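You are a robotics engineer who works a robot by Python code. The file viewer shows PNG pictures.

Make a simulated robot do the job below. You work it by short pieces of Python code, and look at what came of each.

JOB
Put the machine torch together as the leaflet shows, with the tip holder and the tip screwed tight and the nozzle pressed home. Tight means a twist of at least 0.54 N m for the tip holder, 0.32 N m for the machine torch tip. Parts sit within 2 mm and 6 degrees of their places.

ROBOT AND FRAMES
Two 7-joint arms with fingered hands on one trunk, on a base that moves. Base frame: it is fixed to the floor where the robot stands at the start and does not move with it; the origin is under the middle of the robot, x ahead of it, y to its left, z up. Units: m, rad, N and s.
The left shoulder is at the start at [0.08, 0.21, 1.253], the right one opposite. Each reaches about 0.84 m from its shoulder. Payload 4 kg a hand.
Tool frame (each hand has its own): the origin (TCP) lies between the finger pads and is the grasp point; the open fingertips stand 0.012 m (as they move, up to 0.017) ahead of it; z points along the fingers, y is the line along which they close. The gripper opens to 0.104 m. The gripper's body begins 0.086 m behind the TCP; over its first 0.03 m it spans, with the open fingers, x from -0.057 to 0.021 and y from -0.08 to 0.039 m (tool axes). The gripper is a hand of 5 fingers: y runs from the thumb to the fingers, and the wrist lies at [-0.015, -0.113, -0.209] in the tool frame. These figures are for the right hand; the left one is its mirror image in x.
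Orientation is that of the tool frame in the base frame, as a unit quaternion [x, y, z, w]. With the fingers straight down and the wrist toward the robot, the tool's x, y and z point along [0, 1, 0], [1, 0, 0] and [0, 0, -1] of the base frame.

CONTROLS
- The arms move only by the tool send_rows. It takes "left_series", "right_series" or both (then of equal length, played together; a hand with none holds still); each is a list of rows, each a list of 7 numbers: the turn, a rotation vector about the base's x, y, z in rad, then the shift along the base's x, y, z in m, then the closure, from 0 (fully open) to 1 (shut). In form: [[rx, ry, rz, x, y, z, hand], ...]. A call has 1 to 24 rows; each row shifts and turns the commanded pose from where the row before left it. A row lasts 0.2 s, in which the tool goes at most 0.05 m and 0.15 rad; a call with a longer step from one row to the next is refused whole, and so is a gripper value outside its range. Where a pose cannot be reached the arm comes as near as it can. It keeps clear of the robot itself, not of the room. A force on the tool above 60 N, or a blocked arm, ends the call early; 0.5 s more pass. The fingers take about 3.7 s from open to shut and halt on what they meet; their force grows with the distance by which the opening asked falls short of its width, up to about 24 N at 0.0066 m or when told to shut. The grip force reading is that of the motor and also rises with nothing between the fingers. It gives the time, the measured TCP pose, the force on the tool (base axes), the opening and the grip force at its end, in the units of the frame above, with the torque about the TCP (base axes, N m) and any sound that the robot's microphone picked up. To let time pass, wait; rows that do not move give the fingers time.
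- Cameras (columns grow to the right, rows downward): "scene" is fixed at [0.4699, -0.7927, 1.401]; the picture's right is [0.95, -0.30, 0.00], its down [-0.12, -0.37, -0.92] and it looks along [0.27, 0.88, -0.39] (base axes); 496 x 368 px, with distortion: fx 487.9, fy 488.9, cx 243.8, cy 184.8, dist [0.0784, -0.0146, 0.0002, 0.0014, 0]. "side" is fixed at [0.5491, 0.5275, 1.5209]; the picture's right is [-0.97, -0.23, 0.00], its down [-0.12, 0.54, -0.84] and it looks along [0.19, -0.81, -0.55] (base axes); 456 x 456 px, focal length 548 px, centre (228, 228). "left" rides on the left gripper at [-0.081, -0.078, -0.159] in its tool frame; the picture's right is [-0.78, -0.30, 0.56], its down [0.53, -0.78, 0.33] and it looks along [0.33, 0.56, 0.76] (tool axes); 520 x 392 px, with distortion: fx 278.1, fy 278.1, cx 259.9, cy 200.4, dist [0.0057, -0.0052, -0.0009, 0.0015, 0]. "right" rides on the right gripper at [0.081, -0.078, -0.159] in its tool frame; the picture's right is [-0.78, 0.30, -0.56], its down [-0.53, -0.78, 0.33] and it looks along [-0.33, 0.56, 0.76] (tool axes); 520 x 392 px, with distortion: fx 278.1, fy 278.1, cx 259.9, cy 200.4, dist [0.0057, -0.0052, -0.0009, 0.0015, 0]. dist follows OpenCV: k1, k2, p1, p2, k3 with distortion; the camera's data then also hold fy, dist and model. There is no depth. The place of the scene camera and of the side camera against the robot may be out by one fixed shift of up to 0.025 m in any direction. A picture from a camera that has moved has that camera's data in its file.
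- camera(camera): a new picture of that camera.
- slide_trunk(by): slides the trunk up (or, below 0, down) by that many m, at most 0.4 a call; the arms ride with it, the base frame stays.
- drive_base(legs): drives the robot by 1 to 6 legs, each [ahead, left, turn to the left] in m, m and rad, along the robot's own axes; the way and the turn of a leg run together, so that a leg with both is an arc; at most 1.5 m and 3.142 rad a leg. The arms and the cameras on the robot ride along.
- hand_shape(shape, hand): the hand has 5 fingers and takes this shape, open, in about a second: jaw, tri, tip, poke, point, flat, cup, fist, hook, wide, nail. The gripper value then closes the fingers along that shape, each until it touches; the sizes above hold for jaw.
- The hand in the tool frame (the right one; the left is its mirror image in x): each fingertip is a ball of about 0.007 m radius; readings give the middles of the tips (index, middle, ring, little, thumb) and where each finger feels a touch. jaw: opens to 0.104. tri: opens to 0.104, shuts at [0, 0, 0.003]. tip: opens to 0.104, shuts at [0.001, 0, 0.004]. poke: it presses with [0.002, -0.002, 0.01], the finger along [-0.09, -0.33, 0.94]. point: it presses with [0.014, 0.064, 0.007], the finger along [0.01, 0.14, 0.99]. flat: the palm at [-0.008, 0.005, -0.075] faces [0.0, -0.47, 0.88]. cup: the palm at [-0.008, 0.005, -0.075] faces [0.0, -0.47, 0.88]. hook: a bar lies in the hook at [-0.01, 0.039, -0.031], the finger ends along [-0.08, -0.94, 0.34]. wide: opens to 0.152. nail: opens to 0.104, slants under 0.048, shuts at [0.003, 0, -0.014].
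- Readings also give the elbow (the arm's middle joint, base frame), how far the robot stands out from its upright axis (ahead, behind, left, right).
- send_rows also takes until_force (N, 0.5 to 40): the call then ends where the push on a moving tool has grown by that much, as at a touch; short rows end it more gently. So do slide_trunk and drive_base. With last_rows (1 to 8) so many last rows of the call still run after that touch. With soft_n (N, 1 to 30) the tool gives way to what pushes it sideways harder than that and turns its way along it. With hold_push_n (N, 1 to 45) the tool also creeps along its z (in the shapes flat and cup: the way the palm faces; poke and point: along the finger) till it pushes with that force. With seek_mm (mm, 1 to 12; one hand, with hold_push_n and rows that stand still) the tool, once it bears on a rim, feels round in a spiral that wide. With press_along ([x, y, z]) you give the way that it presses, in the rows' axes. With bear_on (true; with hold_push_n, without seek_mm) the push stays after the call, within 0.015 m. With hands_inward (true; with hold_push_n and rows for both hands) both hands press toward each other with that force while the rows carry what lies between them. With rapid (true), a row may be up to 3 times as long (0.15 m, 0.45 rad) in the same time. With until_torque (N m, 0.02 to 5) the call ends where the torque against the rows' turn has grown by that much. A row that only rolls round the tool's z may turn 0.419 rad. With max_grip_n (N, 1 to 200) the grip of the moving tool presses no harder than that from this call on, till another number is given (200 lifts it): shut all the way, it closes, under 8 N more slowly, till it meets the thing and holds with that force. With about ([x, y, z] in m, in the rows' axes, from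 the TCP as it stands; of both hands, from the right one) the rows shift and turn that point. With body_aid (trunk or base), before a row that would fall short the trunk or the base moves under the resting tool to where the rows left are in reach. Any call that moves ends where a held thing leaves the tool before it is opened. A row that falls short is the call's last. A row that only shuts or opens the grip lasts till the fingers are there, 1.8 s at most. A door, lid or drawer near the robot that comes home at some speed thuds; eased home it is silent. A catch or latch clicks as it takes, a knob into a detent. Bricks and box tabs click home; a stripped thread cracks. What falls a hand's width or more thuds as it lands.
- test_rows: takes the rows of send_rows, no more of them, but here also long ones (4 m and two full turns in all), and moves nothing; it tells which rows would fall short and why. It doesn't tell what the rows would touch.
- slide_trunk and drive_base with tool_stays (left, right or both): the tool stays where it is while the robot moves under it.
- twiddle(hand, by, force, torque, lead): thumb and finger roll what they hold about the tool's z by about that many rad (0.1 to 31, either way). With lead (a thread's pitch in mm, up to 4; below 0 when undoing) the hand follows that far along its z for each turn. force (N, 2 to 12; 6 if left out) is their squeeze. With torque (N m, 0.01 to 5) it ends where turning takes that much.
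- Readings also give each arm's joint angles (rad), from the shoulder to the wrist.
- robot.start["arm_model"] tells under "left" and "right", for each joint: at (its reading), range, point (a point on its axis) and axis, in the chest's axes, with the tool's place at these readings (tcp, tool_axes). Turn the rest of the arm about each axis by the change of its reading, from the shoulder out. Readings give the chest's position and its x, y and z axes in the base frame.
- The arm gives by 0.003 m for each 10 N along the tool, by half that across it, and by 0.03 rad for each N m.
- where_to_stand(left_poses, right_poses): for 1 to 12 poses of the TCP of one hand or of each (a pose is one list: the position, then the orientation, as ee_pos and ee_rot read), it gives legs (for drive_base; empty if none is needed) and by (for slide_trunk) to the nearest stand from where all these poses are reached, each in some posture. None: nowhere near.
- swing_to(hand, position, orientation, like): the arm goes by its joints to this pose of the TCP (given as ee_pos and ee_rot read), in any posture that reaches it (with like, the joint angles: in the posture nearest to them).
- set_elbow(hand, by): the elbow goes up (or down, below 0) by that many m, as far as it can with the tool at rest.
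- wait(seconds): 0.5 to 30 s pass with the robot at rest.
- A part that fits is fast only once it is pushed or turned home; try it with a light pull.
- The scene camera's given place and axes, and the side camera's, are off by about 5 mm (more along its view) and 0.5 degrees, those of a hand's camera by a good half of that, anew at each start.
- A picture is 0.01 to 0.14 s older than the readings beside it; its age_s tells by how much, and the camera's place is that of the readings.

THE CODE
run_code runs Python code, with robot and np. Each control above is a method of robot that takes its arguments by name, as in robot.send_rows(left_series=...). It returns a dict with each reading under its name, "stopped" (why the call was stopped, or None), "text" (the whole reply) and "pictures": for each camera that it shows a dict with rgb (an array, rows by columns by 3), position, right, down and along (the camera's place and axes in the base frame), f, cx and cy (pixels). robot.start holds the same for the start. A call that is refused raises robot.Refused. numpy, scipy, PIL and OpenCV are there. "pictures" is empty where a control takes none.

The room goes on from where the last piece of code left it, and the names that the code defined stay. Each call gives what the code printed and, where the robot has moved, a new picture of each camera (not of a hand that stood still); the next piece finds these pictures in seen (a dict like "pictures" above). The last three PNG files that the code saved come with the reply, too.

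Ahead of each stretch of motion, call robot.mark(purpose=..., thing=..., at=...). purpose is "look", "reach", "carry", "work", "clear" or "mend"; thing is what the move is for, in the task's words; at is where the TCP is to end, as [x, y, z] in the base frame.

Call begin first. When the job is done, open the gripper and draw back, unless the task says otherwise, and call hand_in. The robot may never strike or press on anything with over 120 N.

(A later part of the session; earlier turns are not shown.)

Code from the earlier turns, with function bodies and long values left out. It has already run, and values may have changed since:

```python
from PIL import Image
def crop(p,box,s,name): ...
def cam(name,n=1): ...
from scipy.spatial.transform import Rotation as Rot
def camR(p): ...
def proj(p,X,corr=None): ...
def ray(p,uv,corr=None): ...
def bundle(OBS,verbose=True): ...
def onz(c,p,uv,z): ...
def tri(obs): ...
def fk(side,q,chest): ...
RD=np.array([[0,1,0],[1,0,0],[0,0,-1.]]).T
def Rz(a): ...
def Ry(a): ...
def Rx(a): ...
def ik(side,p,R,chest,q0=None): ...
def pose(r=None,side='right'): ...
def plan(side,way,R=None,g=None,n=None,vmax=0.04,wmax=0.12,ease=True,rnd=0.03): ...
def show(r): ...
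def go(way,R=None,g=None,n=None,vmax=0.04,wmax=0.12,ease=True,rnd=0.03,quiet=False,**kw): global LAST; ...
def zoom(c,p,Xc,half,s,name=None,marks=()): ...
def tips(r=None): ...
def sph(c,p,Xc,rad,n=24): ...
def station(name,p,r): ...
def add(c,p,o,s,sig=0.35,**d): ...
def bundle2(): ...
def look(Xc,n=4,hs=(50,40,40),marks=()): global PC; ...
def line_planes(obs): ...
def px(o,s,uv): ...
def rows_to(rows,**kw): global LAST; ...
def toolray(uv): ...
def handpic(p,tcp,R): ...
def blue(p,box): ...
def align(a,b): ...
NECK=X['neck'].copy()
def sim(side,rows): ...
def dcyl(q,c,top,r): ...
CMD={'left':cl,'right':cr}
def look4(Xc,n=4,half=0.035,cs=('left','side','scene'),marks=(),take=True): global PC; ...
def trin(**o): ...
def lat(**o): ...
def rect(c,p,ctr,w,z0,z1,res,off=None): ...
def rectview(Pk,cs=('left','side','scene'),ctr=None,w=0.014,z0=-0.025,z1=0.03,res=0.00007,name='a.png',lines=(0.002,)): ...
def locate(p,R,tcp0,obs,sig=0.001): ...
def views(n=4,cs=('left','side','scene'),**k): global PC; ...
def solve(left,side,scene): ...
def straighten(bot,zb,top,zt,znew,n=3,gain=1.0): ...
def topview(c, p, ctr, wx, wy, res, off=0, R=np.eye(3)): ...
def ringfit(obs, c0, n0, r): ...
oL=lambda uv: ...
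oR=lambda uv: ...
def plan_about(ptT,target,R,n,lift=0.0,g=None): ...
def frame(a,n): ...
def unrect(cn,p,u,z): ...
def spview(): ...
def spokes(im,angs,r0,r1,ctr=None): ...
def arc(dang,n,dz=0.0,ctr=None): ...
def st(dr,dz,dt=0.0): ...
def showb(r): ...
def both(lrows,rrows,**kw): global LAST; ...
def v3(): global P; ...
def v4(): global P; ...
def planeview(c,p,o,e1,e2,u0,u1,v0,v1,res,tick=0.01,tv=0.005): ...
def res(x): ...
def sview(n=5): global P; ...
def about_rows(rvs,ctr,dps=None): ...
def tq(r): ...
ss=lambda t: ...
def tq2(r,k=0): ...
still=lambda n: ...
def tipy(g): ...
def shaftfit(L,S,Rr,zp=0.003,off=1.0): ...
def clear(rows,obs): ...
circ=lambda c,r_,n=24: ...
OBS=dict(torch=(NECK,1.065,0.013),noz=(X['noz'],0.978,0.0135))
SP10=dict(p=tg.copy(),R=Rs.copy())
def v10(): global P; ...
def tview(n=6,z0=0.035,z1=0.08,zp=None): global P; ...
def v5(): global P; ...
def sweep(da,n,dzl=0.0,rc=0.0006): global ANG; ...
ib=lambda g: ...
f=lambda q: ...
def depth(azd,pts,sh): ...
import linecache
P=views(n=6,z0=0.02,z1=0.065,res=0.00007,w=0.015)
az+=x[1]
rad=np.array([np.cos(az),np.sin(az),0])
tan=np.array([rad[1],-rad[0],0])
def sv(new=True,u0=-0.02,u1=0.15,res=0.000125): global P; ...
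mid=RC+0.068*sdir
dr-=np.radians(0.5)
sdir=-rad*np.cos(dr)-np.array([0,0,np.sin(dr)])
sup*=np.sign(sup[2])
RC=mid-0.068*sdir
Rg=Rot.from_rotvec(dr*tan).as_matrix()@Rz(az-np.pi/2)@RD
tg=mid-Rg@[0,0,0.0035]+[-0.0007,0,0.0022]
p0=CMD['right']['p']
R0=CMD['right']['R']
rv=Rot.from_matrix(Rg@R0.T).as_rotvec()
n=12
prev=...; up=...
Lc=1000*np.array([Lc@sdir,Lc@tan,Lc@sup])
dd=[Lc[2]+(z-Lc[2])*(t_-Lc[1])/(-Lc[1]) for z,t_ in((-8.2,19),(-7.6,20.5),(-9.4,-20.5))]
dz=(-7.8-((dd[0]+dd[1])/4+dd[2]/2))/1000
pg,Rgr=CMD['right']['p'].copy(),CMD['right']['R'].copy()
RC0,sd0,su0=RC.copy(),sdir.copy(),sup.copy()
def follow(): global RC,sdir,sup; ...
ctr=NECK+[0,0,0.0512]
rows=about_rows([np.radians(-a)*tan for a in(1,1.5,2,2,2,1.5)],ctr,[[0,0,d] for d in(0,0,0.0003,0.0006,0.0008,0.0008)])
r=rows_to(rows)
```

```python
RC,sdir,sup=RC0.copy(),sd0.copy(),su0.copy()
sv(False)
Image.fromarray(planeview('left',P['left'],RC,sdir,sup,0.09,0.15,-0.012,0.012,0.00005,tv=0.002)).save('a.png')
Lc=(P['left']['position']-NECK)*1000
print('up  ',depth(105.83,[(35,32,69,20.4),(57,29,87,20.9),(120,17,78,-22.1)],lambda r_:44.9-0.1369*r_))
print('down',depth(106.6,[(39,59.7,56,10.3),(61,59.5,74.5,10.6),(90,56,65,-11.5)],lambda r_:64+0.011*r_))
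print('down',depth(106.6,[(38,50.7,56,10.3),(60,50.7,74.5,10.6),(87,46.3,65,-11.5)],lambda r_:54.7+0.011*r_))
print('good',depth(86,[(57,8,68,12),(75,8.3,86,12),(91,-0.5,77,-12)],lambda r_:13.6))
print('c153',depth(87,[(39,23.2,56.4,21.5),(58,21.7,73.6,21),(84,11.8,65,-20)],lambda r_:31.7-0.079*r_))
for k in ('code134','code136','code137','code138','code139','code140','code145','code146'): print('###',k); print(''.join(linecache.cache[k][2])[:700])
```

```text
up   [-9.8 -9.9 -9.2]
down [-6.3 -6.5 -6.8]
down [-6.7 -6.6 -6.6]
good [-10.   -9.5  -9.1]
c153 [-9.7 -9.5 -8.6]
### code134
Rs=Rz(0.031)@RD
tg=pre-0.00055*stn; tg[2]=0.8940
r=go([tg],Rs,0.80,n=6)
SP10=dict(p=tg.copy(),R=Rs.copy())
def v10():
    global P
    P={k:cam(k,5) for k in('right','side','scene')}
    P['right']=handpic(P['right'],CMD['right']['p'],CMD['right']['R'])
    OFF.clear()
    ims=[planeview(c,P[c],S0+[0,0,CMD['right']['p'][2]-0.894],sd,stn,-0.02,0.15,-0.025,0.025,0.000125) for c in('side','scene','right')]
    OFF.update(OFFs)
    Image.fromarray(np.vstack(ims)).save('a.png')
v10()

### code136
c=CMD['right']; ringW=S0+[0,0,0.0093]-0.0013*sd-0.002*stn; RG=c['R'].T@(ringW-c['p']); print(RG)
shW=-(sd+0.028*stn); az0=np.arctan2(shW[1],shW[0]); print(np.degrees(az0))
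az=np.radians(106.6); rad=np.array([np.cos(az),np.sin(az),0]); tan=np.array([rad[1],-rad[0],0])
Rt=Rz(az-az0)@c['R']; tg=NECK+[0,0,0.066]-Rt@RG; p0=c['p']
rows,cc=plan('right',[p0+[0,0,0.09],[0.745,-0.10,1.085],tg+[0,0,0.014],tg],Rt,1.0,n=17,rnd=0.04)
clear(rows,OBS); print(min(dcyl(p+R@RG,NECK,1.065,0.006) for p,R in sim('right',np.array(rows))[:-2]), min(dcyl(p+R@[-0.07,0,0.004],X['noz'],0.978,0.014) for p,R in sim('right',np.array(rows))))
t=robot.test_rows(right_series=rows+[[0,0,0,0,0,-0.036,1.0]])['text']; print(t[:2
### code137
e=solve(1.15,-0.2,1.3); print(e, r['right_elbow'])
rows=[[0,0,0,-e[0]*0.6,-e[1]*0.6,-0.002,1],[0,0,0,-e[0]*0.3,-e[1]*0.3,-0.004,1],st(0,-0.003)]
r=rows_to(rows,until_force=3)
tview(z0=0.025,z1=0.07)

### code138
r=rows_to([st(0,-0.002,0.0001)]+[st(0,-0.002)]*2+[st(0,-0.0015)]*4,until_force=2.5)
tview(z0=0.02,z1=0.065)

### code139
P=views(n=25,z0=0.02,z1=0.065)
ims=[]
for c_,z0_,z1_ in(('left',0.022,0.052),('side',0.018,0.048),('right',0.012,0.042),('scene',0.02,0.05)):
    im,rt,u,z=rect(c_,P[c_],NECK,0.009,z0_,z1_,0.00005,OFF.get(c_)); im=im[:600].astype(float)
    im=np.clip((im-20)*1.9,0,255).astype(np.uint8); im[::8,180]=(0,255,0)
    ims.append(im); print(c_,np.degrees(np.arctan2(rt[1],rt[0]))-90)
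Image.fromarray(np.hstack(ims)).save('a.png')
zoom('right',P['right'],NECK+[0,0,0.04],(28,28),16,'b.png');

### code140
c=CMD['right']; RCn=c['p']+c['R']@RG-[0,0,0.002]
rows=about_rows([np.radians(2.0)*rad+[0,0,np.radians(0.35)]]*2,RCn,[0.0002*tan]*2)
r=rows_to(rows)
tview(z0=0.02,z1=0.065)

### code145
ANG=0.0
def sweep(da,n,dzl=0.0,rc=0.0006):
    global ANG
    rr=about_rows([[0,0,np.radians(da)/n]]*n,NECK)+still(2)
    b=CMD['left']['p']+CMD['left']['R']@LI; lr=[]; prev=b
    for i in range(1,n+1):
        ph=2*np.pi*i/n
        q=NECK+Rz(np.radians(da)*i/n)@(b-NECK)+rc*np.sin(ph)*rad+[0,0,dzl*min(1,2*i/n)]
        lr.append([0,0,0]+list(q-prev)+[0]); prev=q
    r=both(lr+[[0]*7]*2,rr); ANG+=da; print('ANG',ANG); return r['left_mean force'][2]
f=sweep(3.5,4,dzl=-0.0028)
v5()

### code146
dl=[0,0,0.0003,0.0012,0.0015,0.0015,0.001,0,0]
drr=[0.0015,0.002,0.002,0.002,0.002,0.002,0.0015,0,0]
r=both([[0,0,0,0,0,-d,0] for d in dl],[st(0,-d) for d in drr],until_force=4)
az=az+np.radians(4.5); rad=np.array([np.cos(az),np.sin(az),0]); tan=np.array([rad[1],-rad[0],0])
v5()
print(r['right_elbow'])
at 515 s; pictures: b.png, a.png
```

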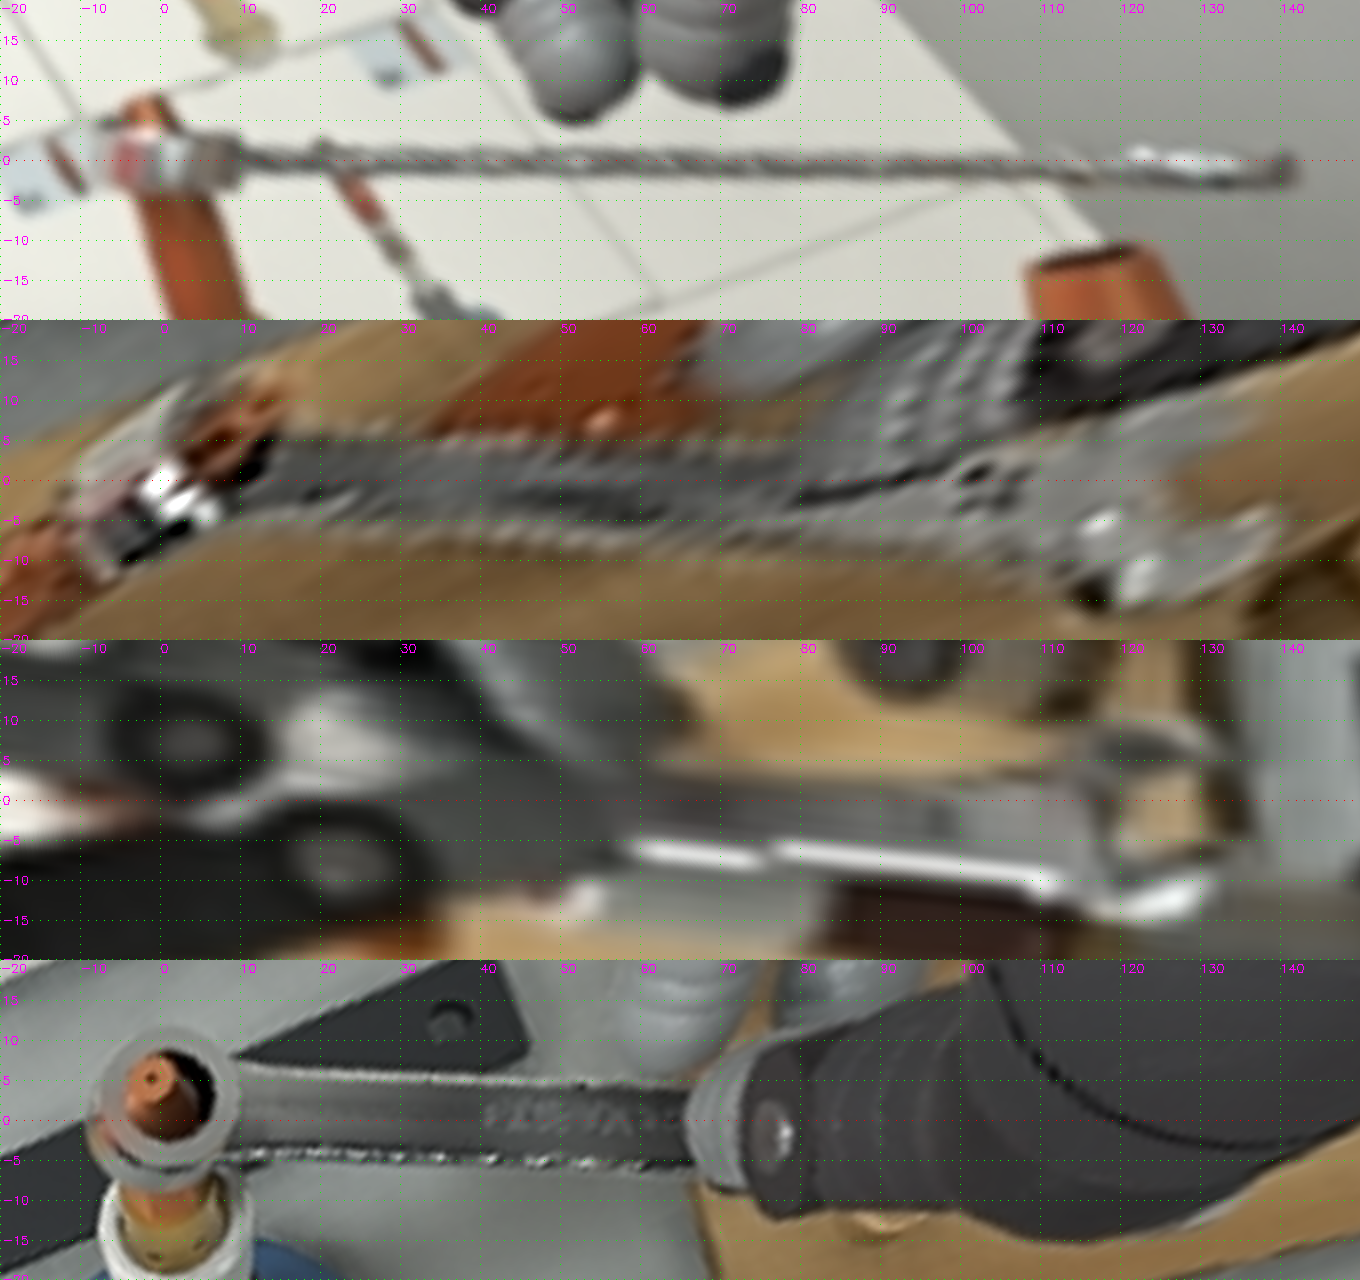

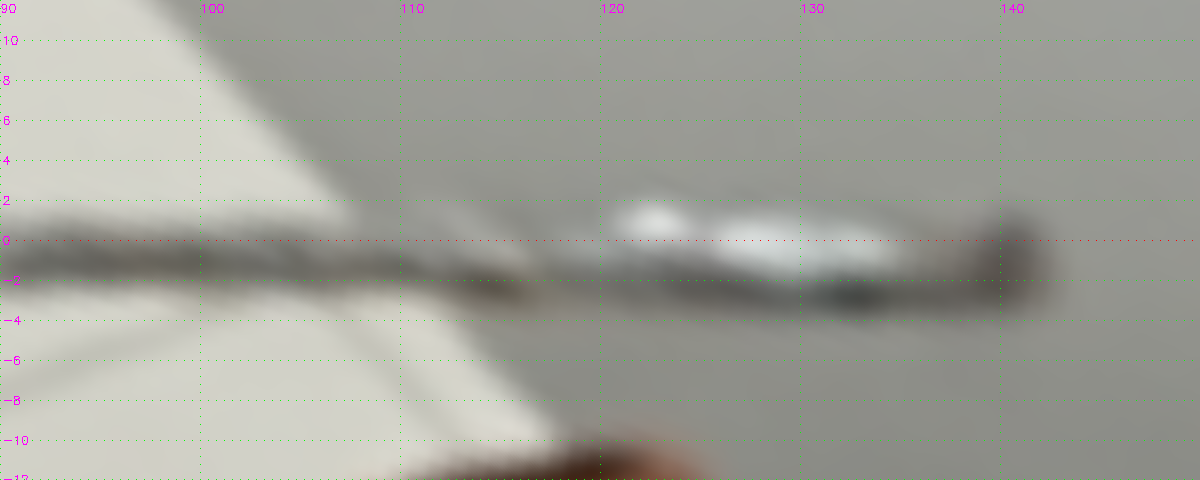

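```python
az-=np.radians(1.55); dr+=np.radians(0.55)
rad=np.array([np.cos(az),np.sin(az),0]); tan=np.array([rad[1],-rad[0],0])
sdir=-rad*np.cos(dr)-np.array([0,0,np.sin(dr)]); sup=np.cross(sdir,tan); sup*=np.sign(sup[2])
mid=RC+0.068*sdir
Rg=Rot.from_rotvec(dr*tan).as_matrix()@Rz(az-np.pi/2)@RD@Rx(np.radians(-2.5))
print('thumb side down?',(Rg@[0,-0.011,0])@sup)
tg=mid-Rg@[0,0,0.0035]+[-0.0002,0,0.0020]; print(tg)
p0=CMD['right']['p']; R0=CMD['right']['R']
rv=Rot.from_matrix(Rg@R0.T).as_rotvec(); rows=[]; prev=p0; up=0; n=10
for i in range(1,n+1):
    t=i/n; u=ss((t-0.25)/0.75); d=tg-p0; p=p0+d*u
    g=float(np.interp(i,[0,4,10],[1,0.78,0.78])); rows.append([float(v) for v in list(rv*(u-up))+list(p-prev)+[g]]); prev=p; up=u
assert (Rg@[0,-0.011,0])@sup<0
robot.mark(purpose='mend',thing='10 mm spanner',at=[float(v) for v in tg])
r=rows_to(rows+[[0]*6+[0.78]]*2)
sv(True,0.02,0.13,0.0001)
```

```text
thumb side down? -0.000479813261018696
[ 0.7542 -0.0306  1.0408]
t 518.3 stop: None | pos [ 0.753  -0.0302  1.0417] rot [ 0.2991 -0.0826 -0.2763] | cmd [ 0.7542 -0.0306  1.0408]
    right_ft_force: [0.8, -0.7, -1.0]
    right_mean force: [0.22, -0.17, -0.12]
    right_torque: [-0.03, -0.02, -0.02]
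    right_finger_gap: 0.0235
    right_finger_force: 0.1
    right_fingertips: [[0.0086, 0.0189, 0.0041], [-0.0083, 0.018, 0.0042], [-0.0254, -0.0071, -0.0542], [-0.0358, -0.008, -0.0609], [-0.001, -0.0189, 0.0026]]
    right_joint angles: [0.637, 0.604, -1.014, 1.77, 0.239, -1.375, 0.906]
    right joints allow a turn about the tool's z of: [1.047, -3.665]
left right = [-0.5323 -0.8466]
side right = [-0.9119 -0.4104]
scene right = [ 0.9392 -0.3434]
panel width 430 mm/px 0.06999999999999999
at 518 s; pictures: scene, right, side, a.png, b.png
```

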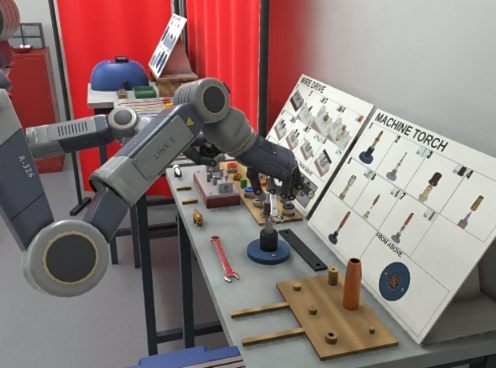

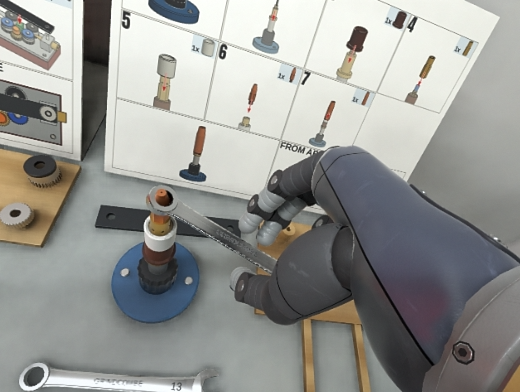

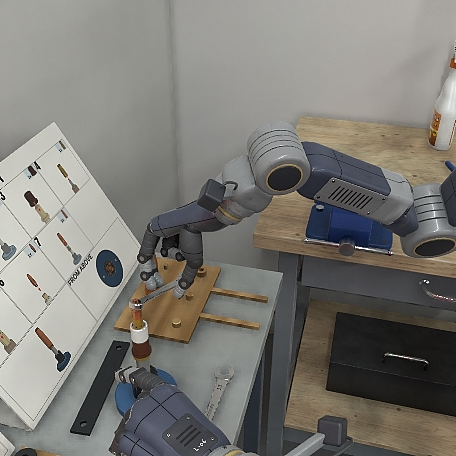

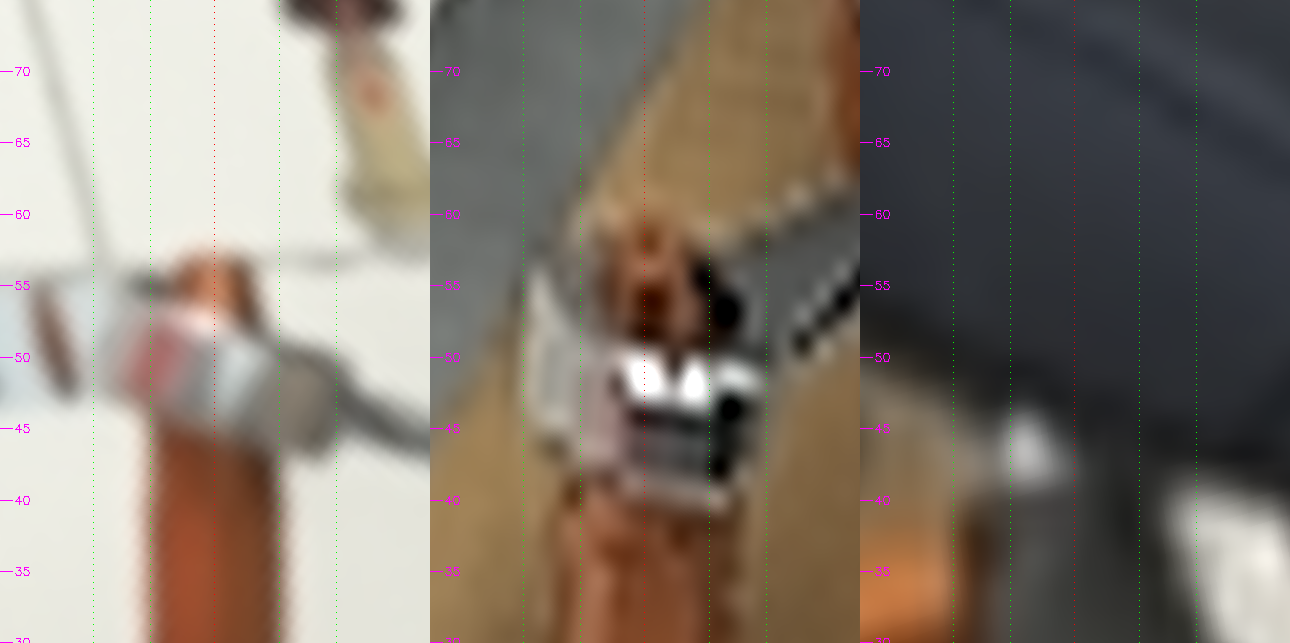

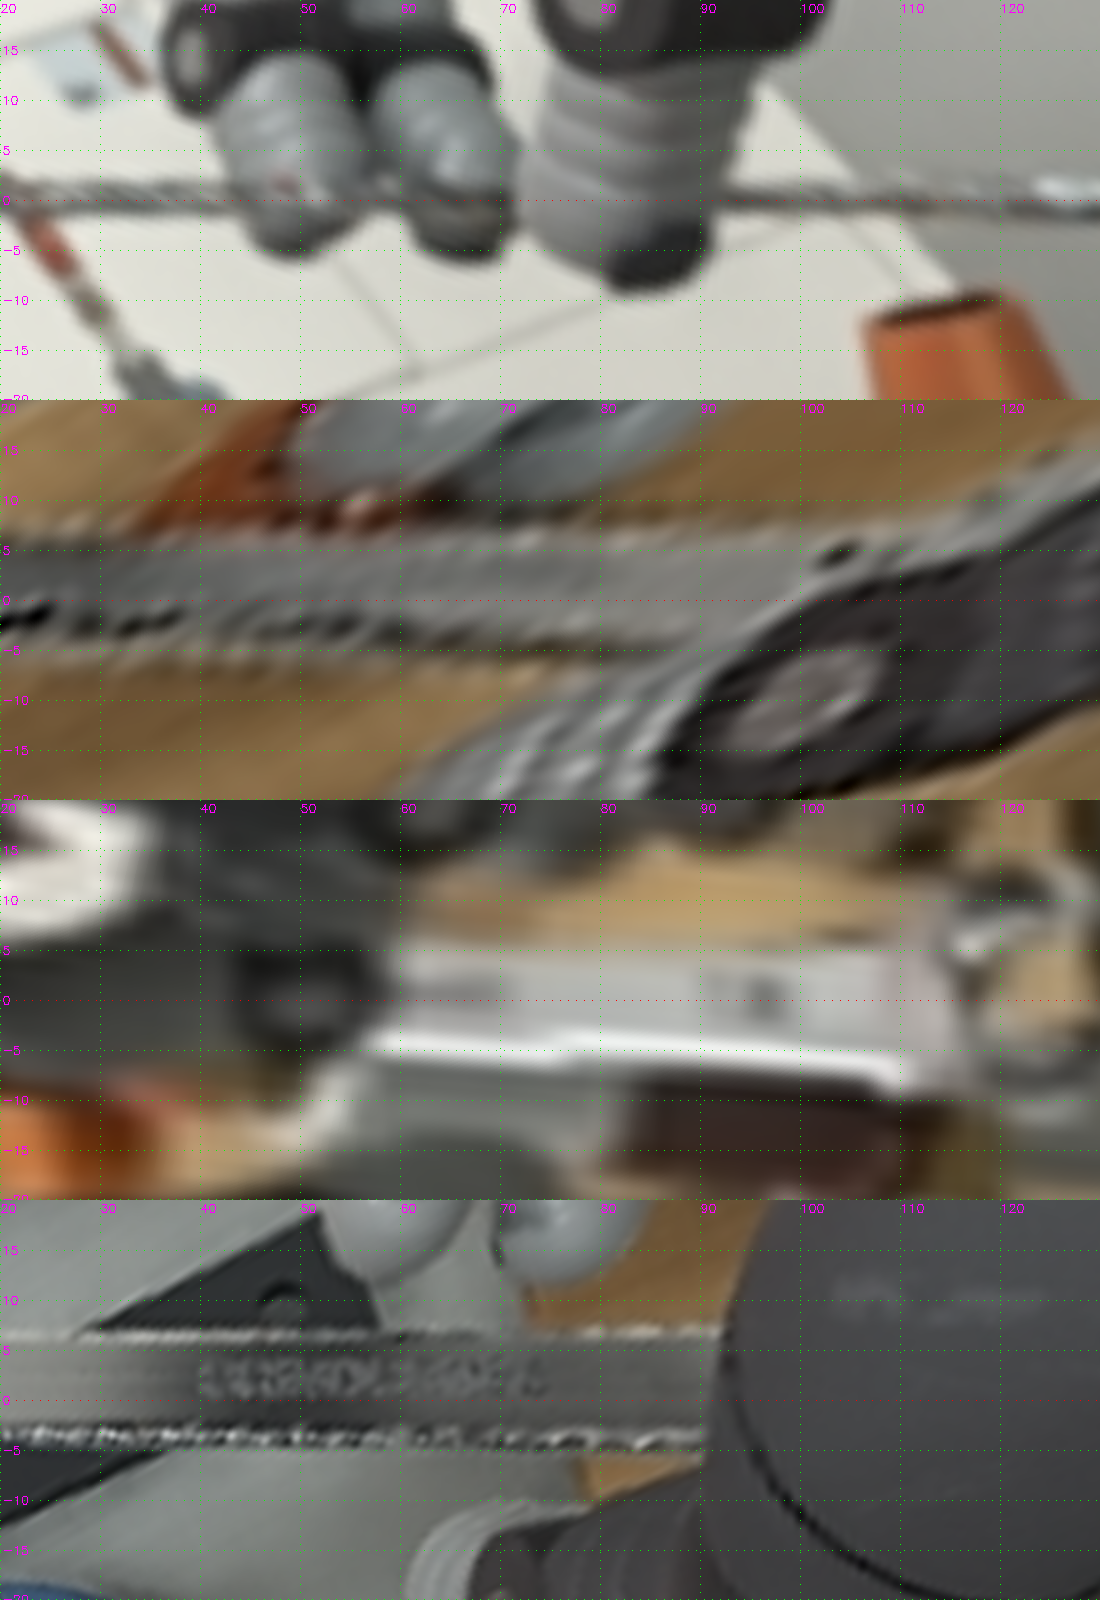

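```python
print(r['right_elbow'])
d=-0.0010*sup+0.0014*tan
rows=[[0,0,0]+list(d/2)+[0.79],[0,0,0]+list(d/2)+[0.80],[0]*6+[0.82]]
r=rows_to(rows+[[0]*6+[1.0]]*4,max_grip_n=6)
sv(True,0.0,0.13,0.0001)
```

```text
[0.4022, -0.2216, 1.0811]
t 520.9 stop: None | pos [ 0.7547 -0.0305  1.039 ] rot [ 0.2991 -0.0826 -0.2763] | cmd [ 0.7556 -0.0306  1.0399]
    right_ft_force: [-0.1, 0.1, 0.3]
    right_mean force: [-0.02, -0.03, 0.16]
    right_torque: [0.01, -0.01, -0.03]
    right_finger_gap: 0.0056
    right_finger_force: 6.1
    right_fingertips: [[0.0085, 0.0099, 0.0041], [-0.0075, 0.0102, 0.0041], [-0.0232, -0.0077, -0.0629], [-0.0358, -0.0069, -0.0682], [-0.0007, -0.0131, 0.0029]]
    right_touch: [[0.0084, 0.0048, 0.0041], [-0.0092, 0.0049, 0.0044], -, -, [-0.0001, -0.0072, 0.004]]
    right_joint angles: [0.634, 0.606, -1.012, 1.761, 0.241, -1.37, 0.904]
    right joints allow a turn about the tool's z of: [1.047, -3.665]
left right = [-0.5323 -0.8466]
side right = [-0.9119 -0.4104]
scene right = [ 0.9392 -0.3434]
panel width 430 mm/px 0.06999999999999999
at 521 s; pictures: scene, right, side, a.png, b.png
```

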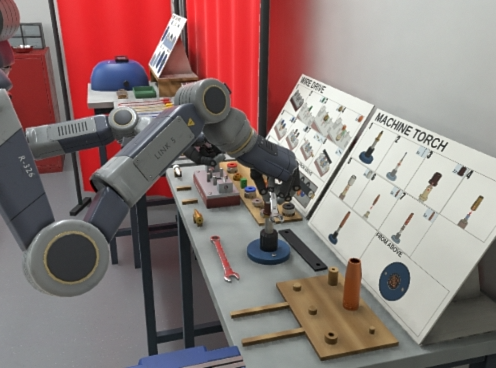

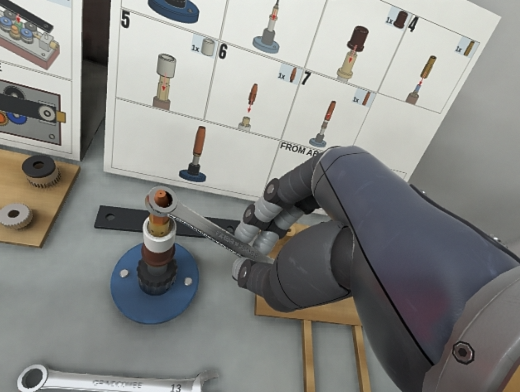

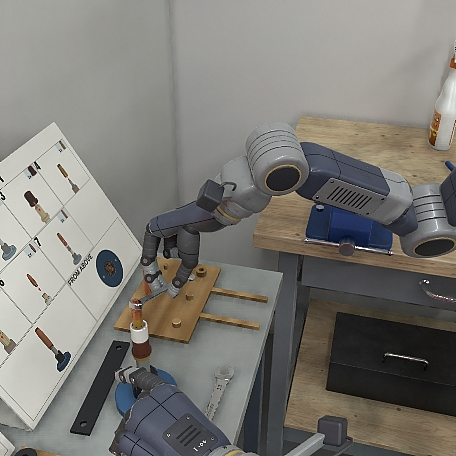

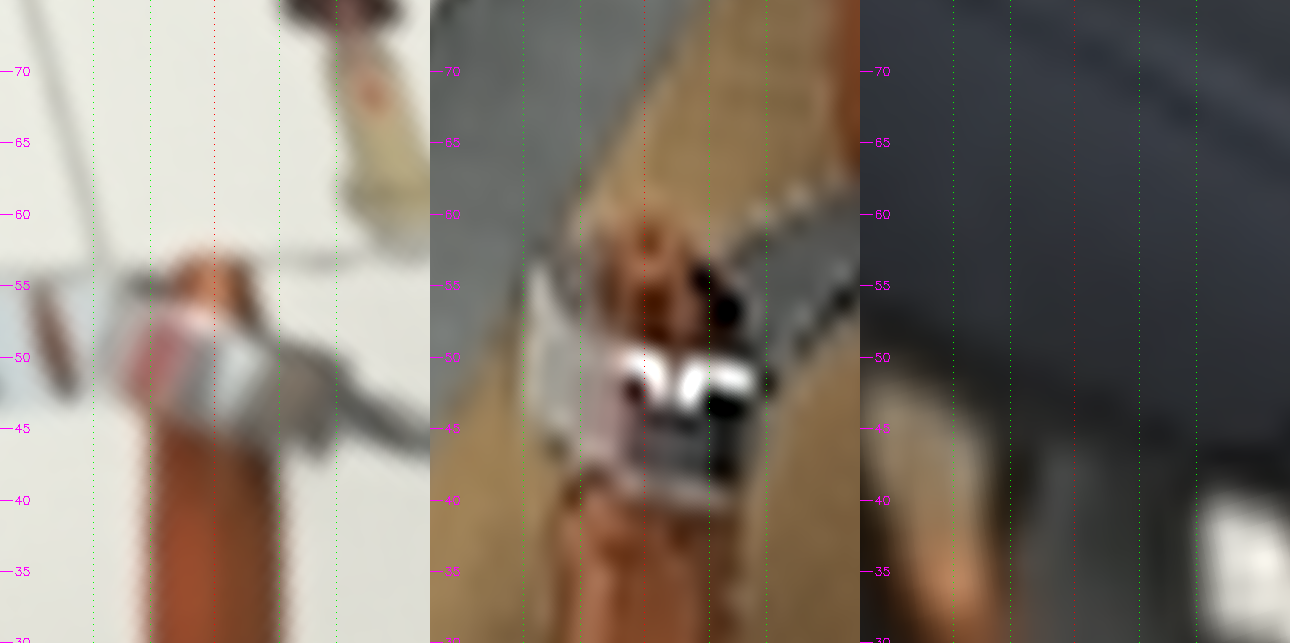

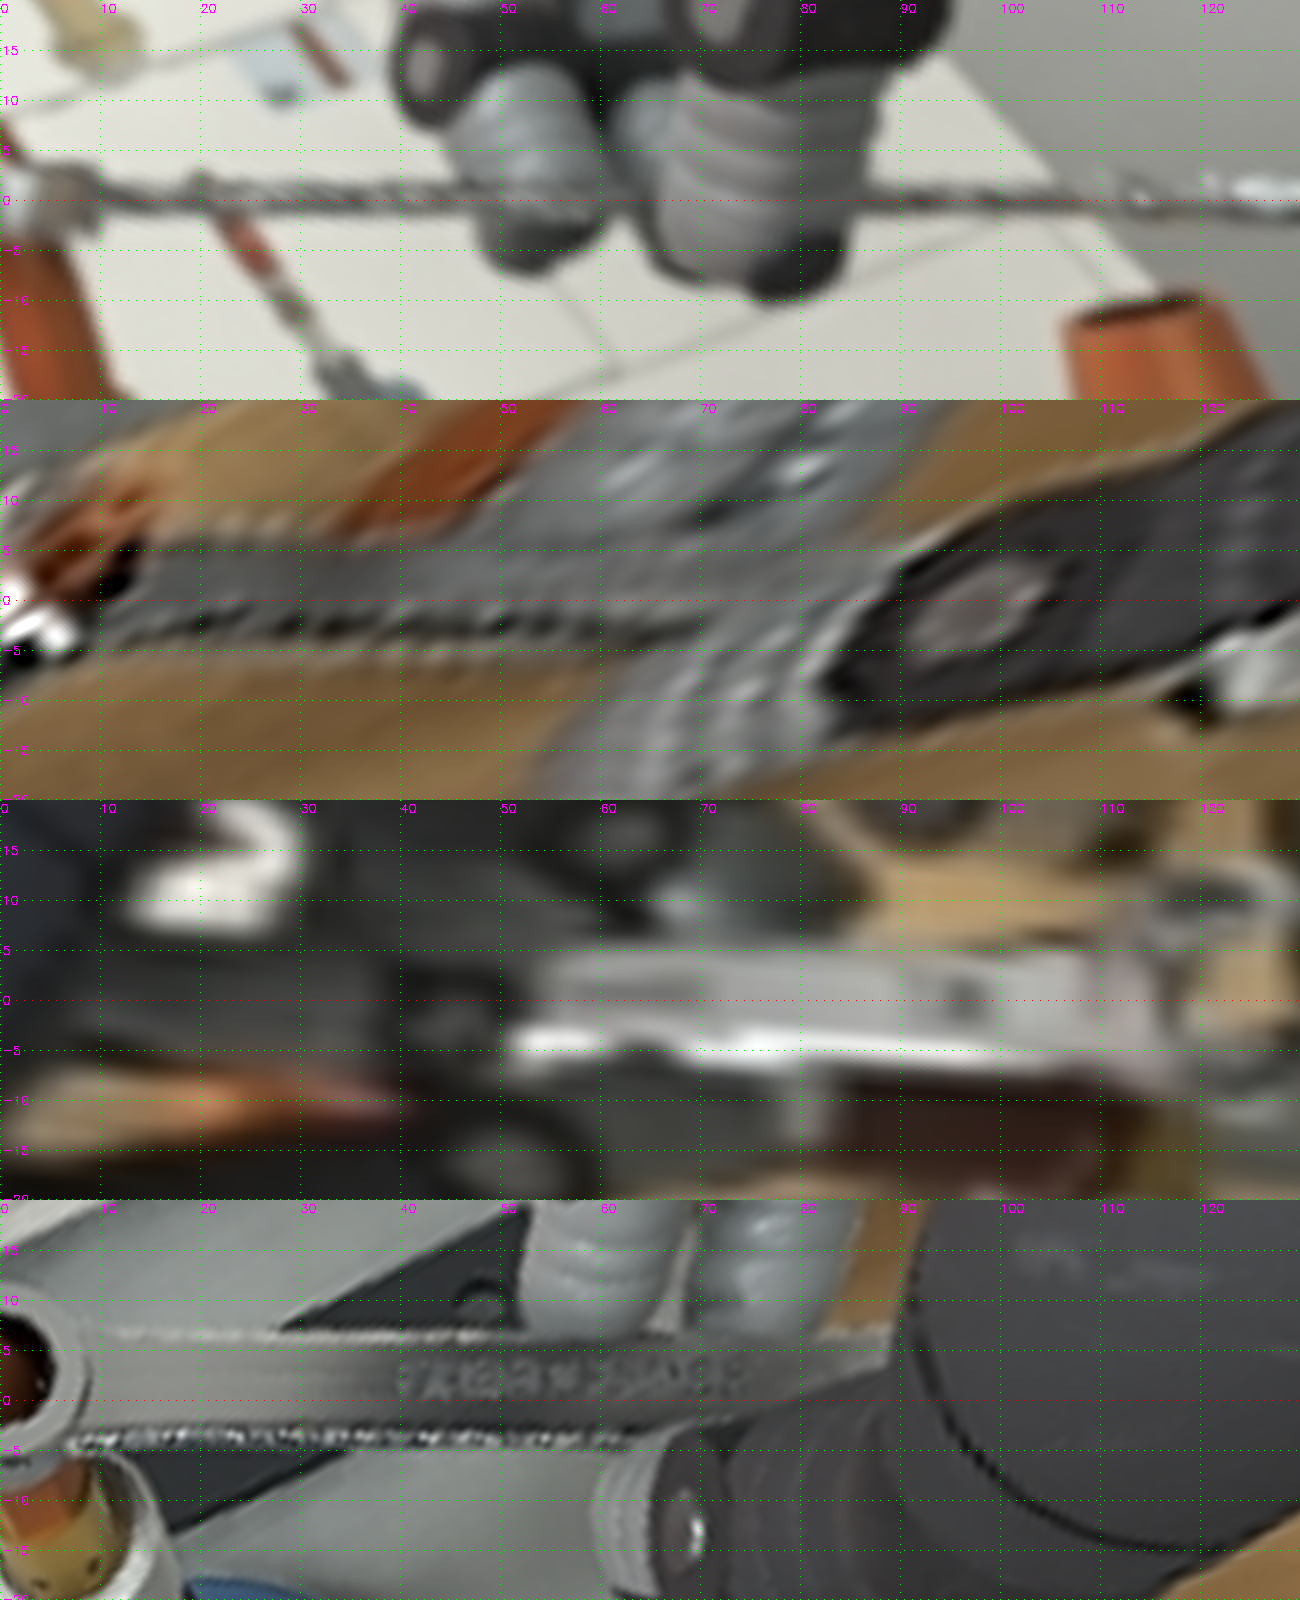

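```python
robot.mark(purpose='carry',thing='10 mm spanner',at=[0.6908,-0.172,0.894])
pg,Rgr=CMD['right']['p'].copy(),CMD['right']['R'].copy(); RC0,sd0,su0=RC.copy(),sdir.copy(),sup.copy()
ld=sup+[0,0,1]; ld/=np.linalg.norm(ld)
r=rows_to([[0,0,0]+list(ld*d)+[1.0] for d in(0.0005,0.0008,0.001,0.001,0.0008)]); follow()
sv(True,0.0,0.13,0.0001)
```

```text
t 522.2 stop: None | pos [ 0.7547 -0.0311  1.0449] rot [ 0.2991 -0.0826 -0.2763] | cmd [ 0.7554 -0.0313  1.0439]
    right_ft_force: [-0.5, -0.5, -0.7]
    right_torque: [-0.03, 0.01, 0.04]
    right_finger_gap: 0.0052
    right_finger_force: 5.6
    right_fingertips: [[0.0073, 0.0094, 0.0039], [-0.0075, 0.0105, 0.0047], [-0.0243, -0.0049, -0.0653], [-0.0368, -0.0057, -0.0707], [-0.0007, -0.0131, 0.0029]]
    right_touch: [[0.0086, 0.0056, 0.0031], [-0.0101, 0.0055, 0.0037], -, -, [-0.0003, -0.007, 0.0039]]
    right_joint angles: [0.63, 0.614, -1.007, 1.765, 0.246, -1.379, 0.906]
    right joints allow a turn about the tool's z of: [1.047, -3.665]
left right = [-0.5323 -0.8466]
side right = [-0.9119 -0.4104]
scene right = [ 0.9392 -0.3434]
panel width 430 mm/px 0.06999999999999999
at 522 s; pictures: scene, right, side, a.png, b.png
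```

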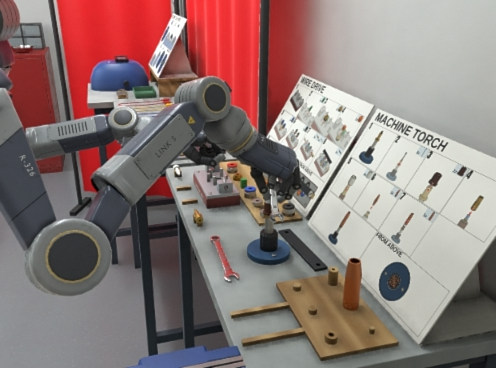

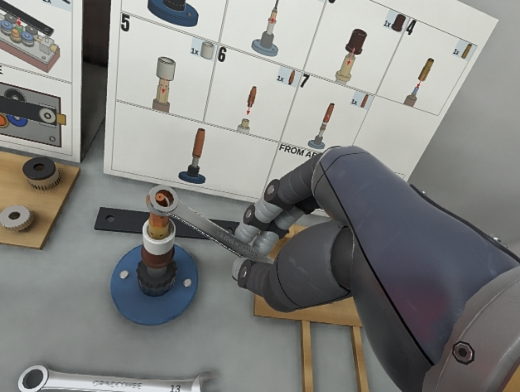

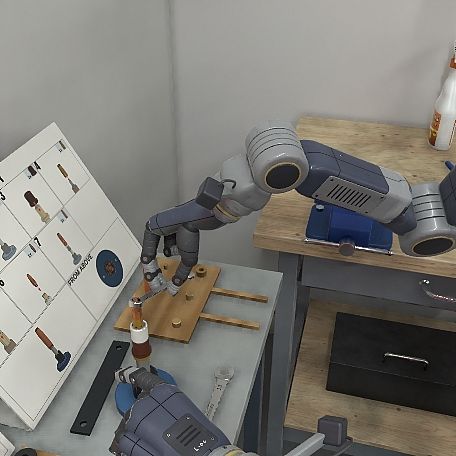

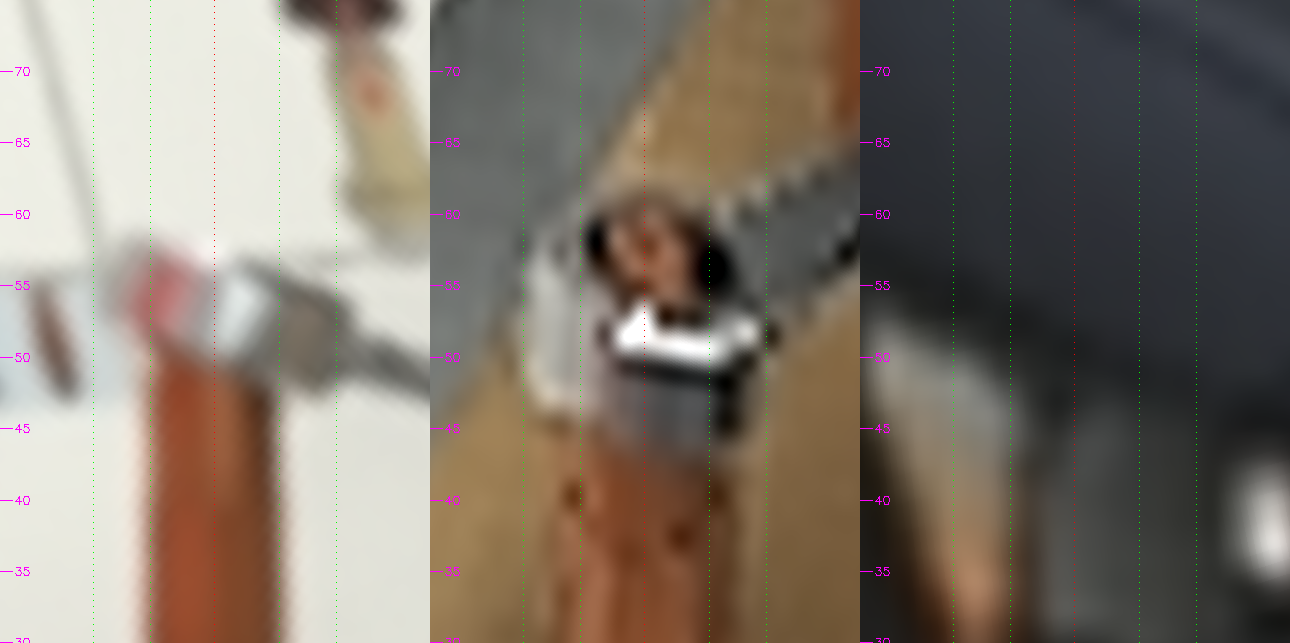

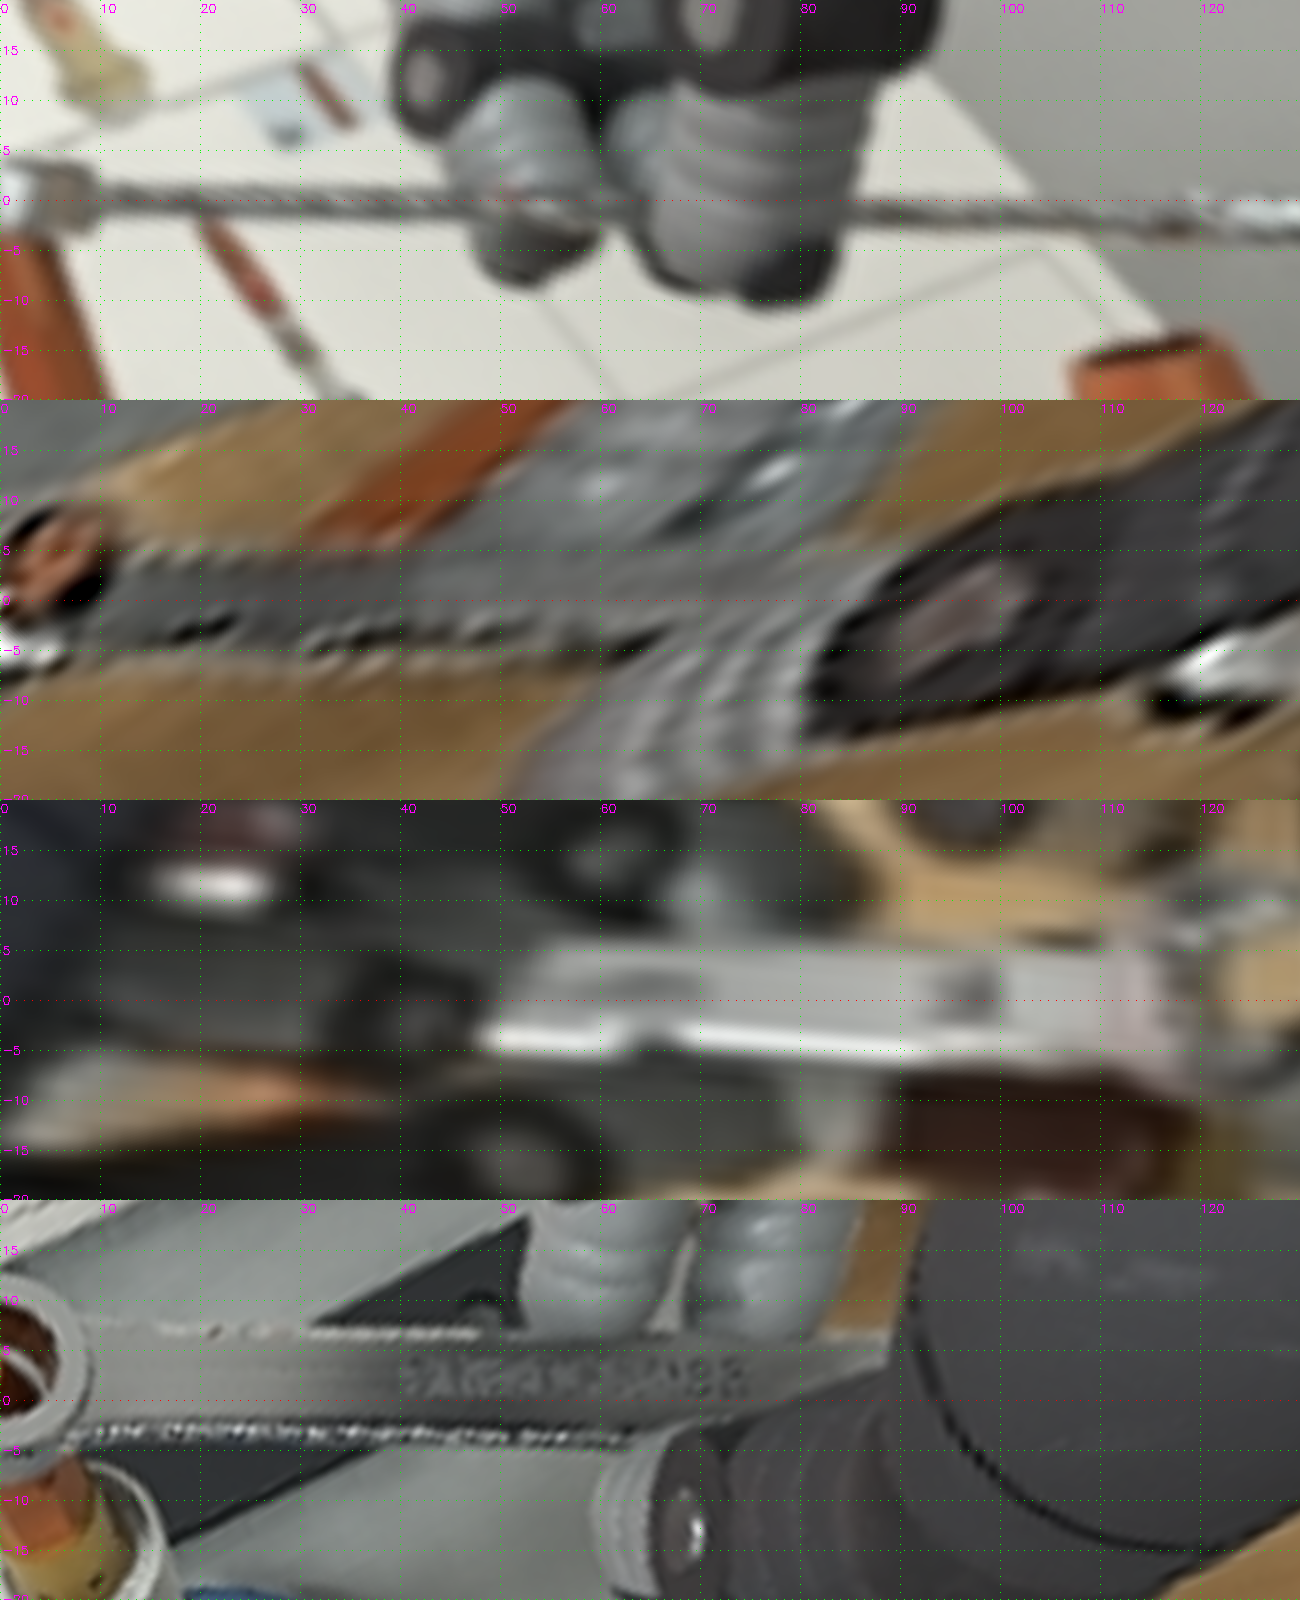

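```python
c=CMD['right']; save=dict(c)
first=[[0,0,0]+list(ld*d)+[1.0] for d in(0.001,0.002,0.003,0.004,0.004)]
p1=sim('right',np.array(first))[-1][0]; CMD['right']=dict(p=p1,R=c['R'],g=1.0)
Rs=SP10['R']@Rx(np.radians(-1.5)); tgS=SP10['p']+[0.0002,-0.004,0.0]
rows,_=plan('right',[p1+[-0.003,-0.012,0.008],[0.715,-0.13,1.03],tgS+[0,0,0.05],tgS+[0,0,0.012]],Rs,1.0,n=17,rnd=0.04)
CMD['right']=save; rows=first+rows
for p,R in sim('right',np.array(rows)):
    rg=p+R@[0.068,0,0.006]; fe=p+R@[-0.075,0,0.008]
    print(np.round(p,3),round(1000*(dcyl(rg,NECK,1.0645,0.011)),1),np.round(fe,3))
clear(rows,OBS)
t=robot.test_rows(right_series=[[float(v) for v in x] for x in rows])['text']; print(t[:100])
```

```text
[ 0.755 -0.031  1.045] 0.0 [ 0.738 -0.098  1.015]
[ 0.755 -0.032  1.047] 0.0 [ 0.738 -0.098  1.017]
[ 0.755 -0.032  1.05 ] 0.3 [ 0.737 -0.099  1.019]
[ 0.755 -0.033  1.054] 4.2 [ 0.737 -0.099  1.023]
[ 0.755 -0.033  1.058] 8.2 [ 0.737 -0.1    1.027]
[ 0.754 -0.035  1.059] 9.3 [ 0.737 -0.102  1.029]
[ 0.753 -0.041  1.062] 12.0 [ 0.736 -0.108  1.033]
[ 0.749 -0.051  1.061] 13.6 [ 0.733 -0.119  1.033]
[ 0.744 -0.064  1.058] 23.0 [ 0.729 -0.132  1.03 ]
[ 0.738 -0.078  1.052] 38.2 [ 0.724 -0.148  1.026]
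[ 0.731 -0.094  1.045] 55.9 [ 0.718 -0.165  1.021]
[ 0.723 -0.111  1.036] 74.5 [ 0.712 -0.182  1.014]
[ 0.716 -0.126  1.024] 92.0 [ 0.707 -0.199  1.004]
[ 0.709 -0.139  1.008] 107.1 [ 0.702 -0.212  0.99 ]
[ 0.704 -0.149  0.99 ] 119.0 [ 0.699 -0.223  0.974]
[ 0.699 -0.158  0.973] 129.6 [ 0.695 -0.232  0.958]
[ 0.695 -0.165  0.956] 138.5 [ 0.693 -0.239  0.943]
[ 0.692 -0.17   0.94 ] 144.9 [ 0.692 -0.245  0.929]
[ 0.691 -0.172  0.926] 147.8 [ 0.692 -0.247  0.916]
[ 0.691 -0.172  0.915] 148.4 [ 0.693 -0.247  0.906]
[ 0.691 -0.172  0.908] 148.8 [ 0.693 -0.247  0.9  ]
[ 0.691 -0.172  0.906] 148.9 [ 0.693 -0.247  0.898]
{'torch': np.float64(42.9), 'noz': np.float64(74.5)}
every row is in reach
right fingertips at the last pose, as now bent (base frame): [[0.7, -0.164, 0.
at 522 s; pictures: scene, side
```

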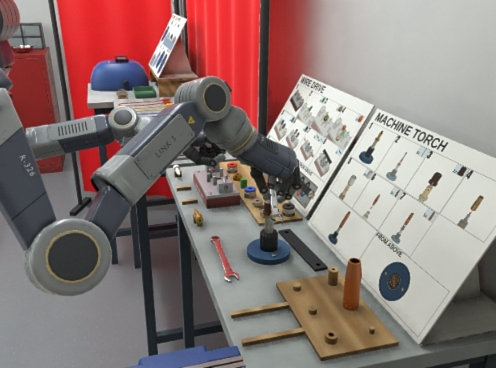

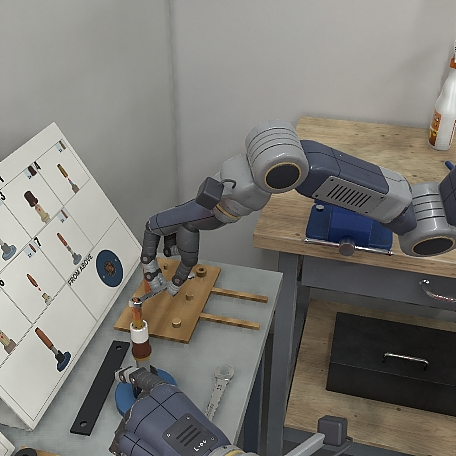

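```python
r=rows_to(rows); print(r['right_elbow'])
v10()
```

```text
t 526.9 stop: None | pos [ 0.6904 -0.172   0.9064] rot [ 0.     -0.0311  0.0297] | cmd [ 0.691 -0.172  0.906]
    right_ft_force: [0.4, -0.6, -0.2]
    right_torque: [0.01, 0.02, 0.02]
    right_finger_gap: 0.0052
    right_finger_force: 5.8
    right_fingertips: [[0.0073, 0.0094, 0.0039], [-0.0086, 0.0095, 0.0038], [-0.0243, -0.0049, -0.0653], [-0.0368, -0.0057, -0.0707], [-0.0007, -0.0131, 0.0029]]
    right_touch: [[0.0092, 0.0051, 0.0033], [-0.0084, 0.0044, 0.0045], -, -, [0.0001, -0.0074, 0.0037]]
    right_joint angles: [1.36, 0.26, -1.288, 1.679, 0.297, -1.07, -0.072]
    right joints allow a turn about the tool's z of: [1.92, -3.142]
[0.2788, -0.1863, 1.0404]
at 527 s; pictures: scene, right, side, a.png
```

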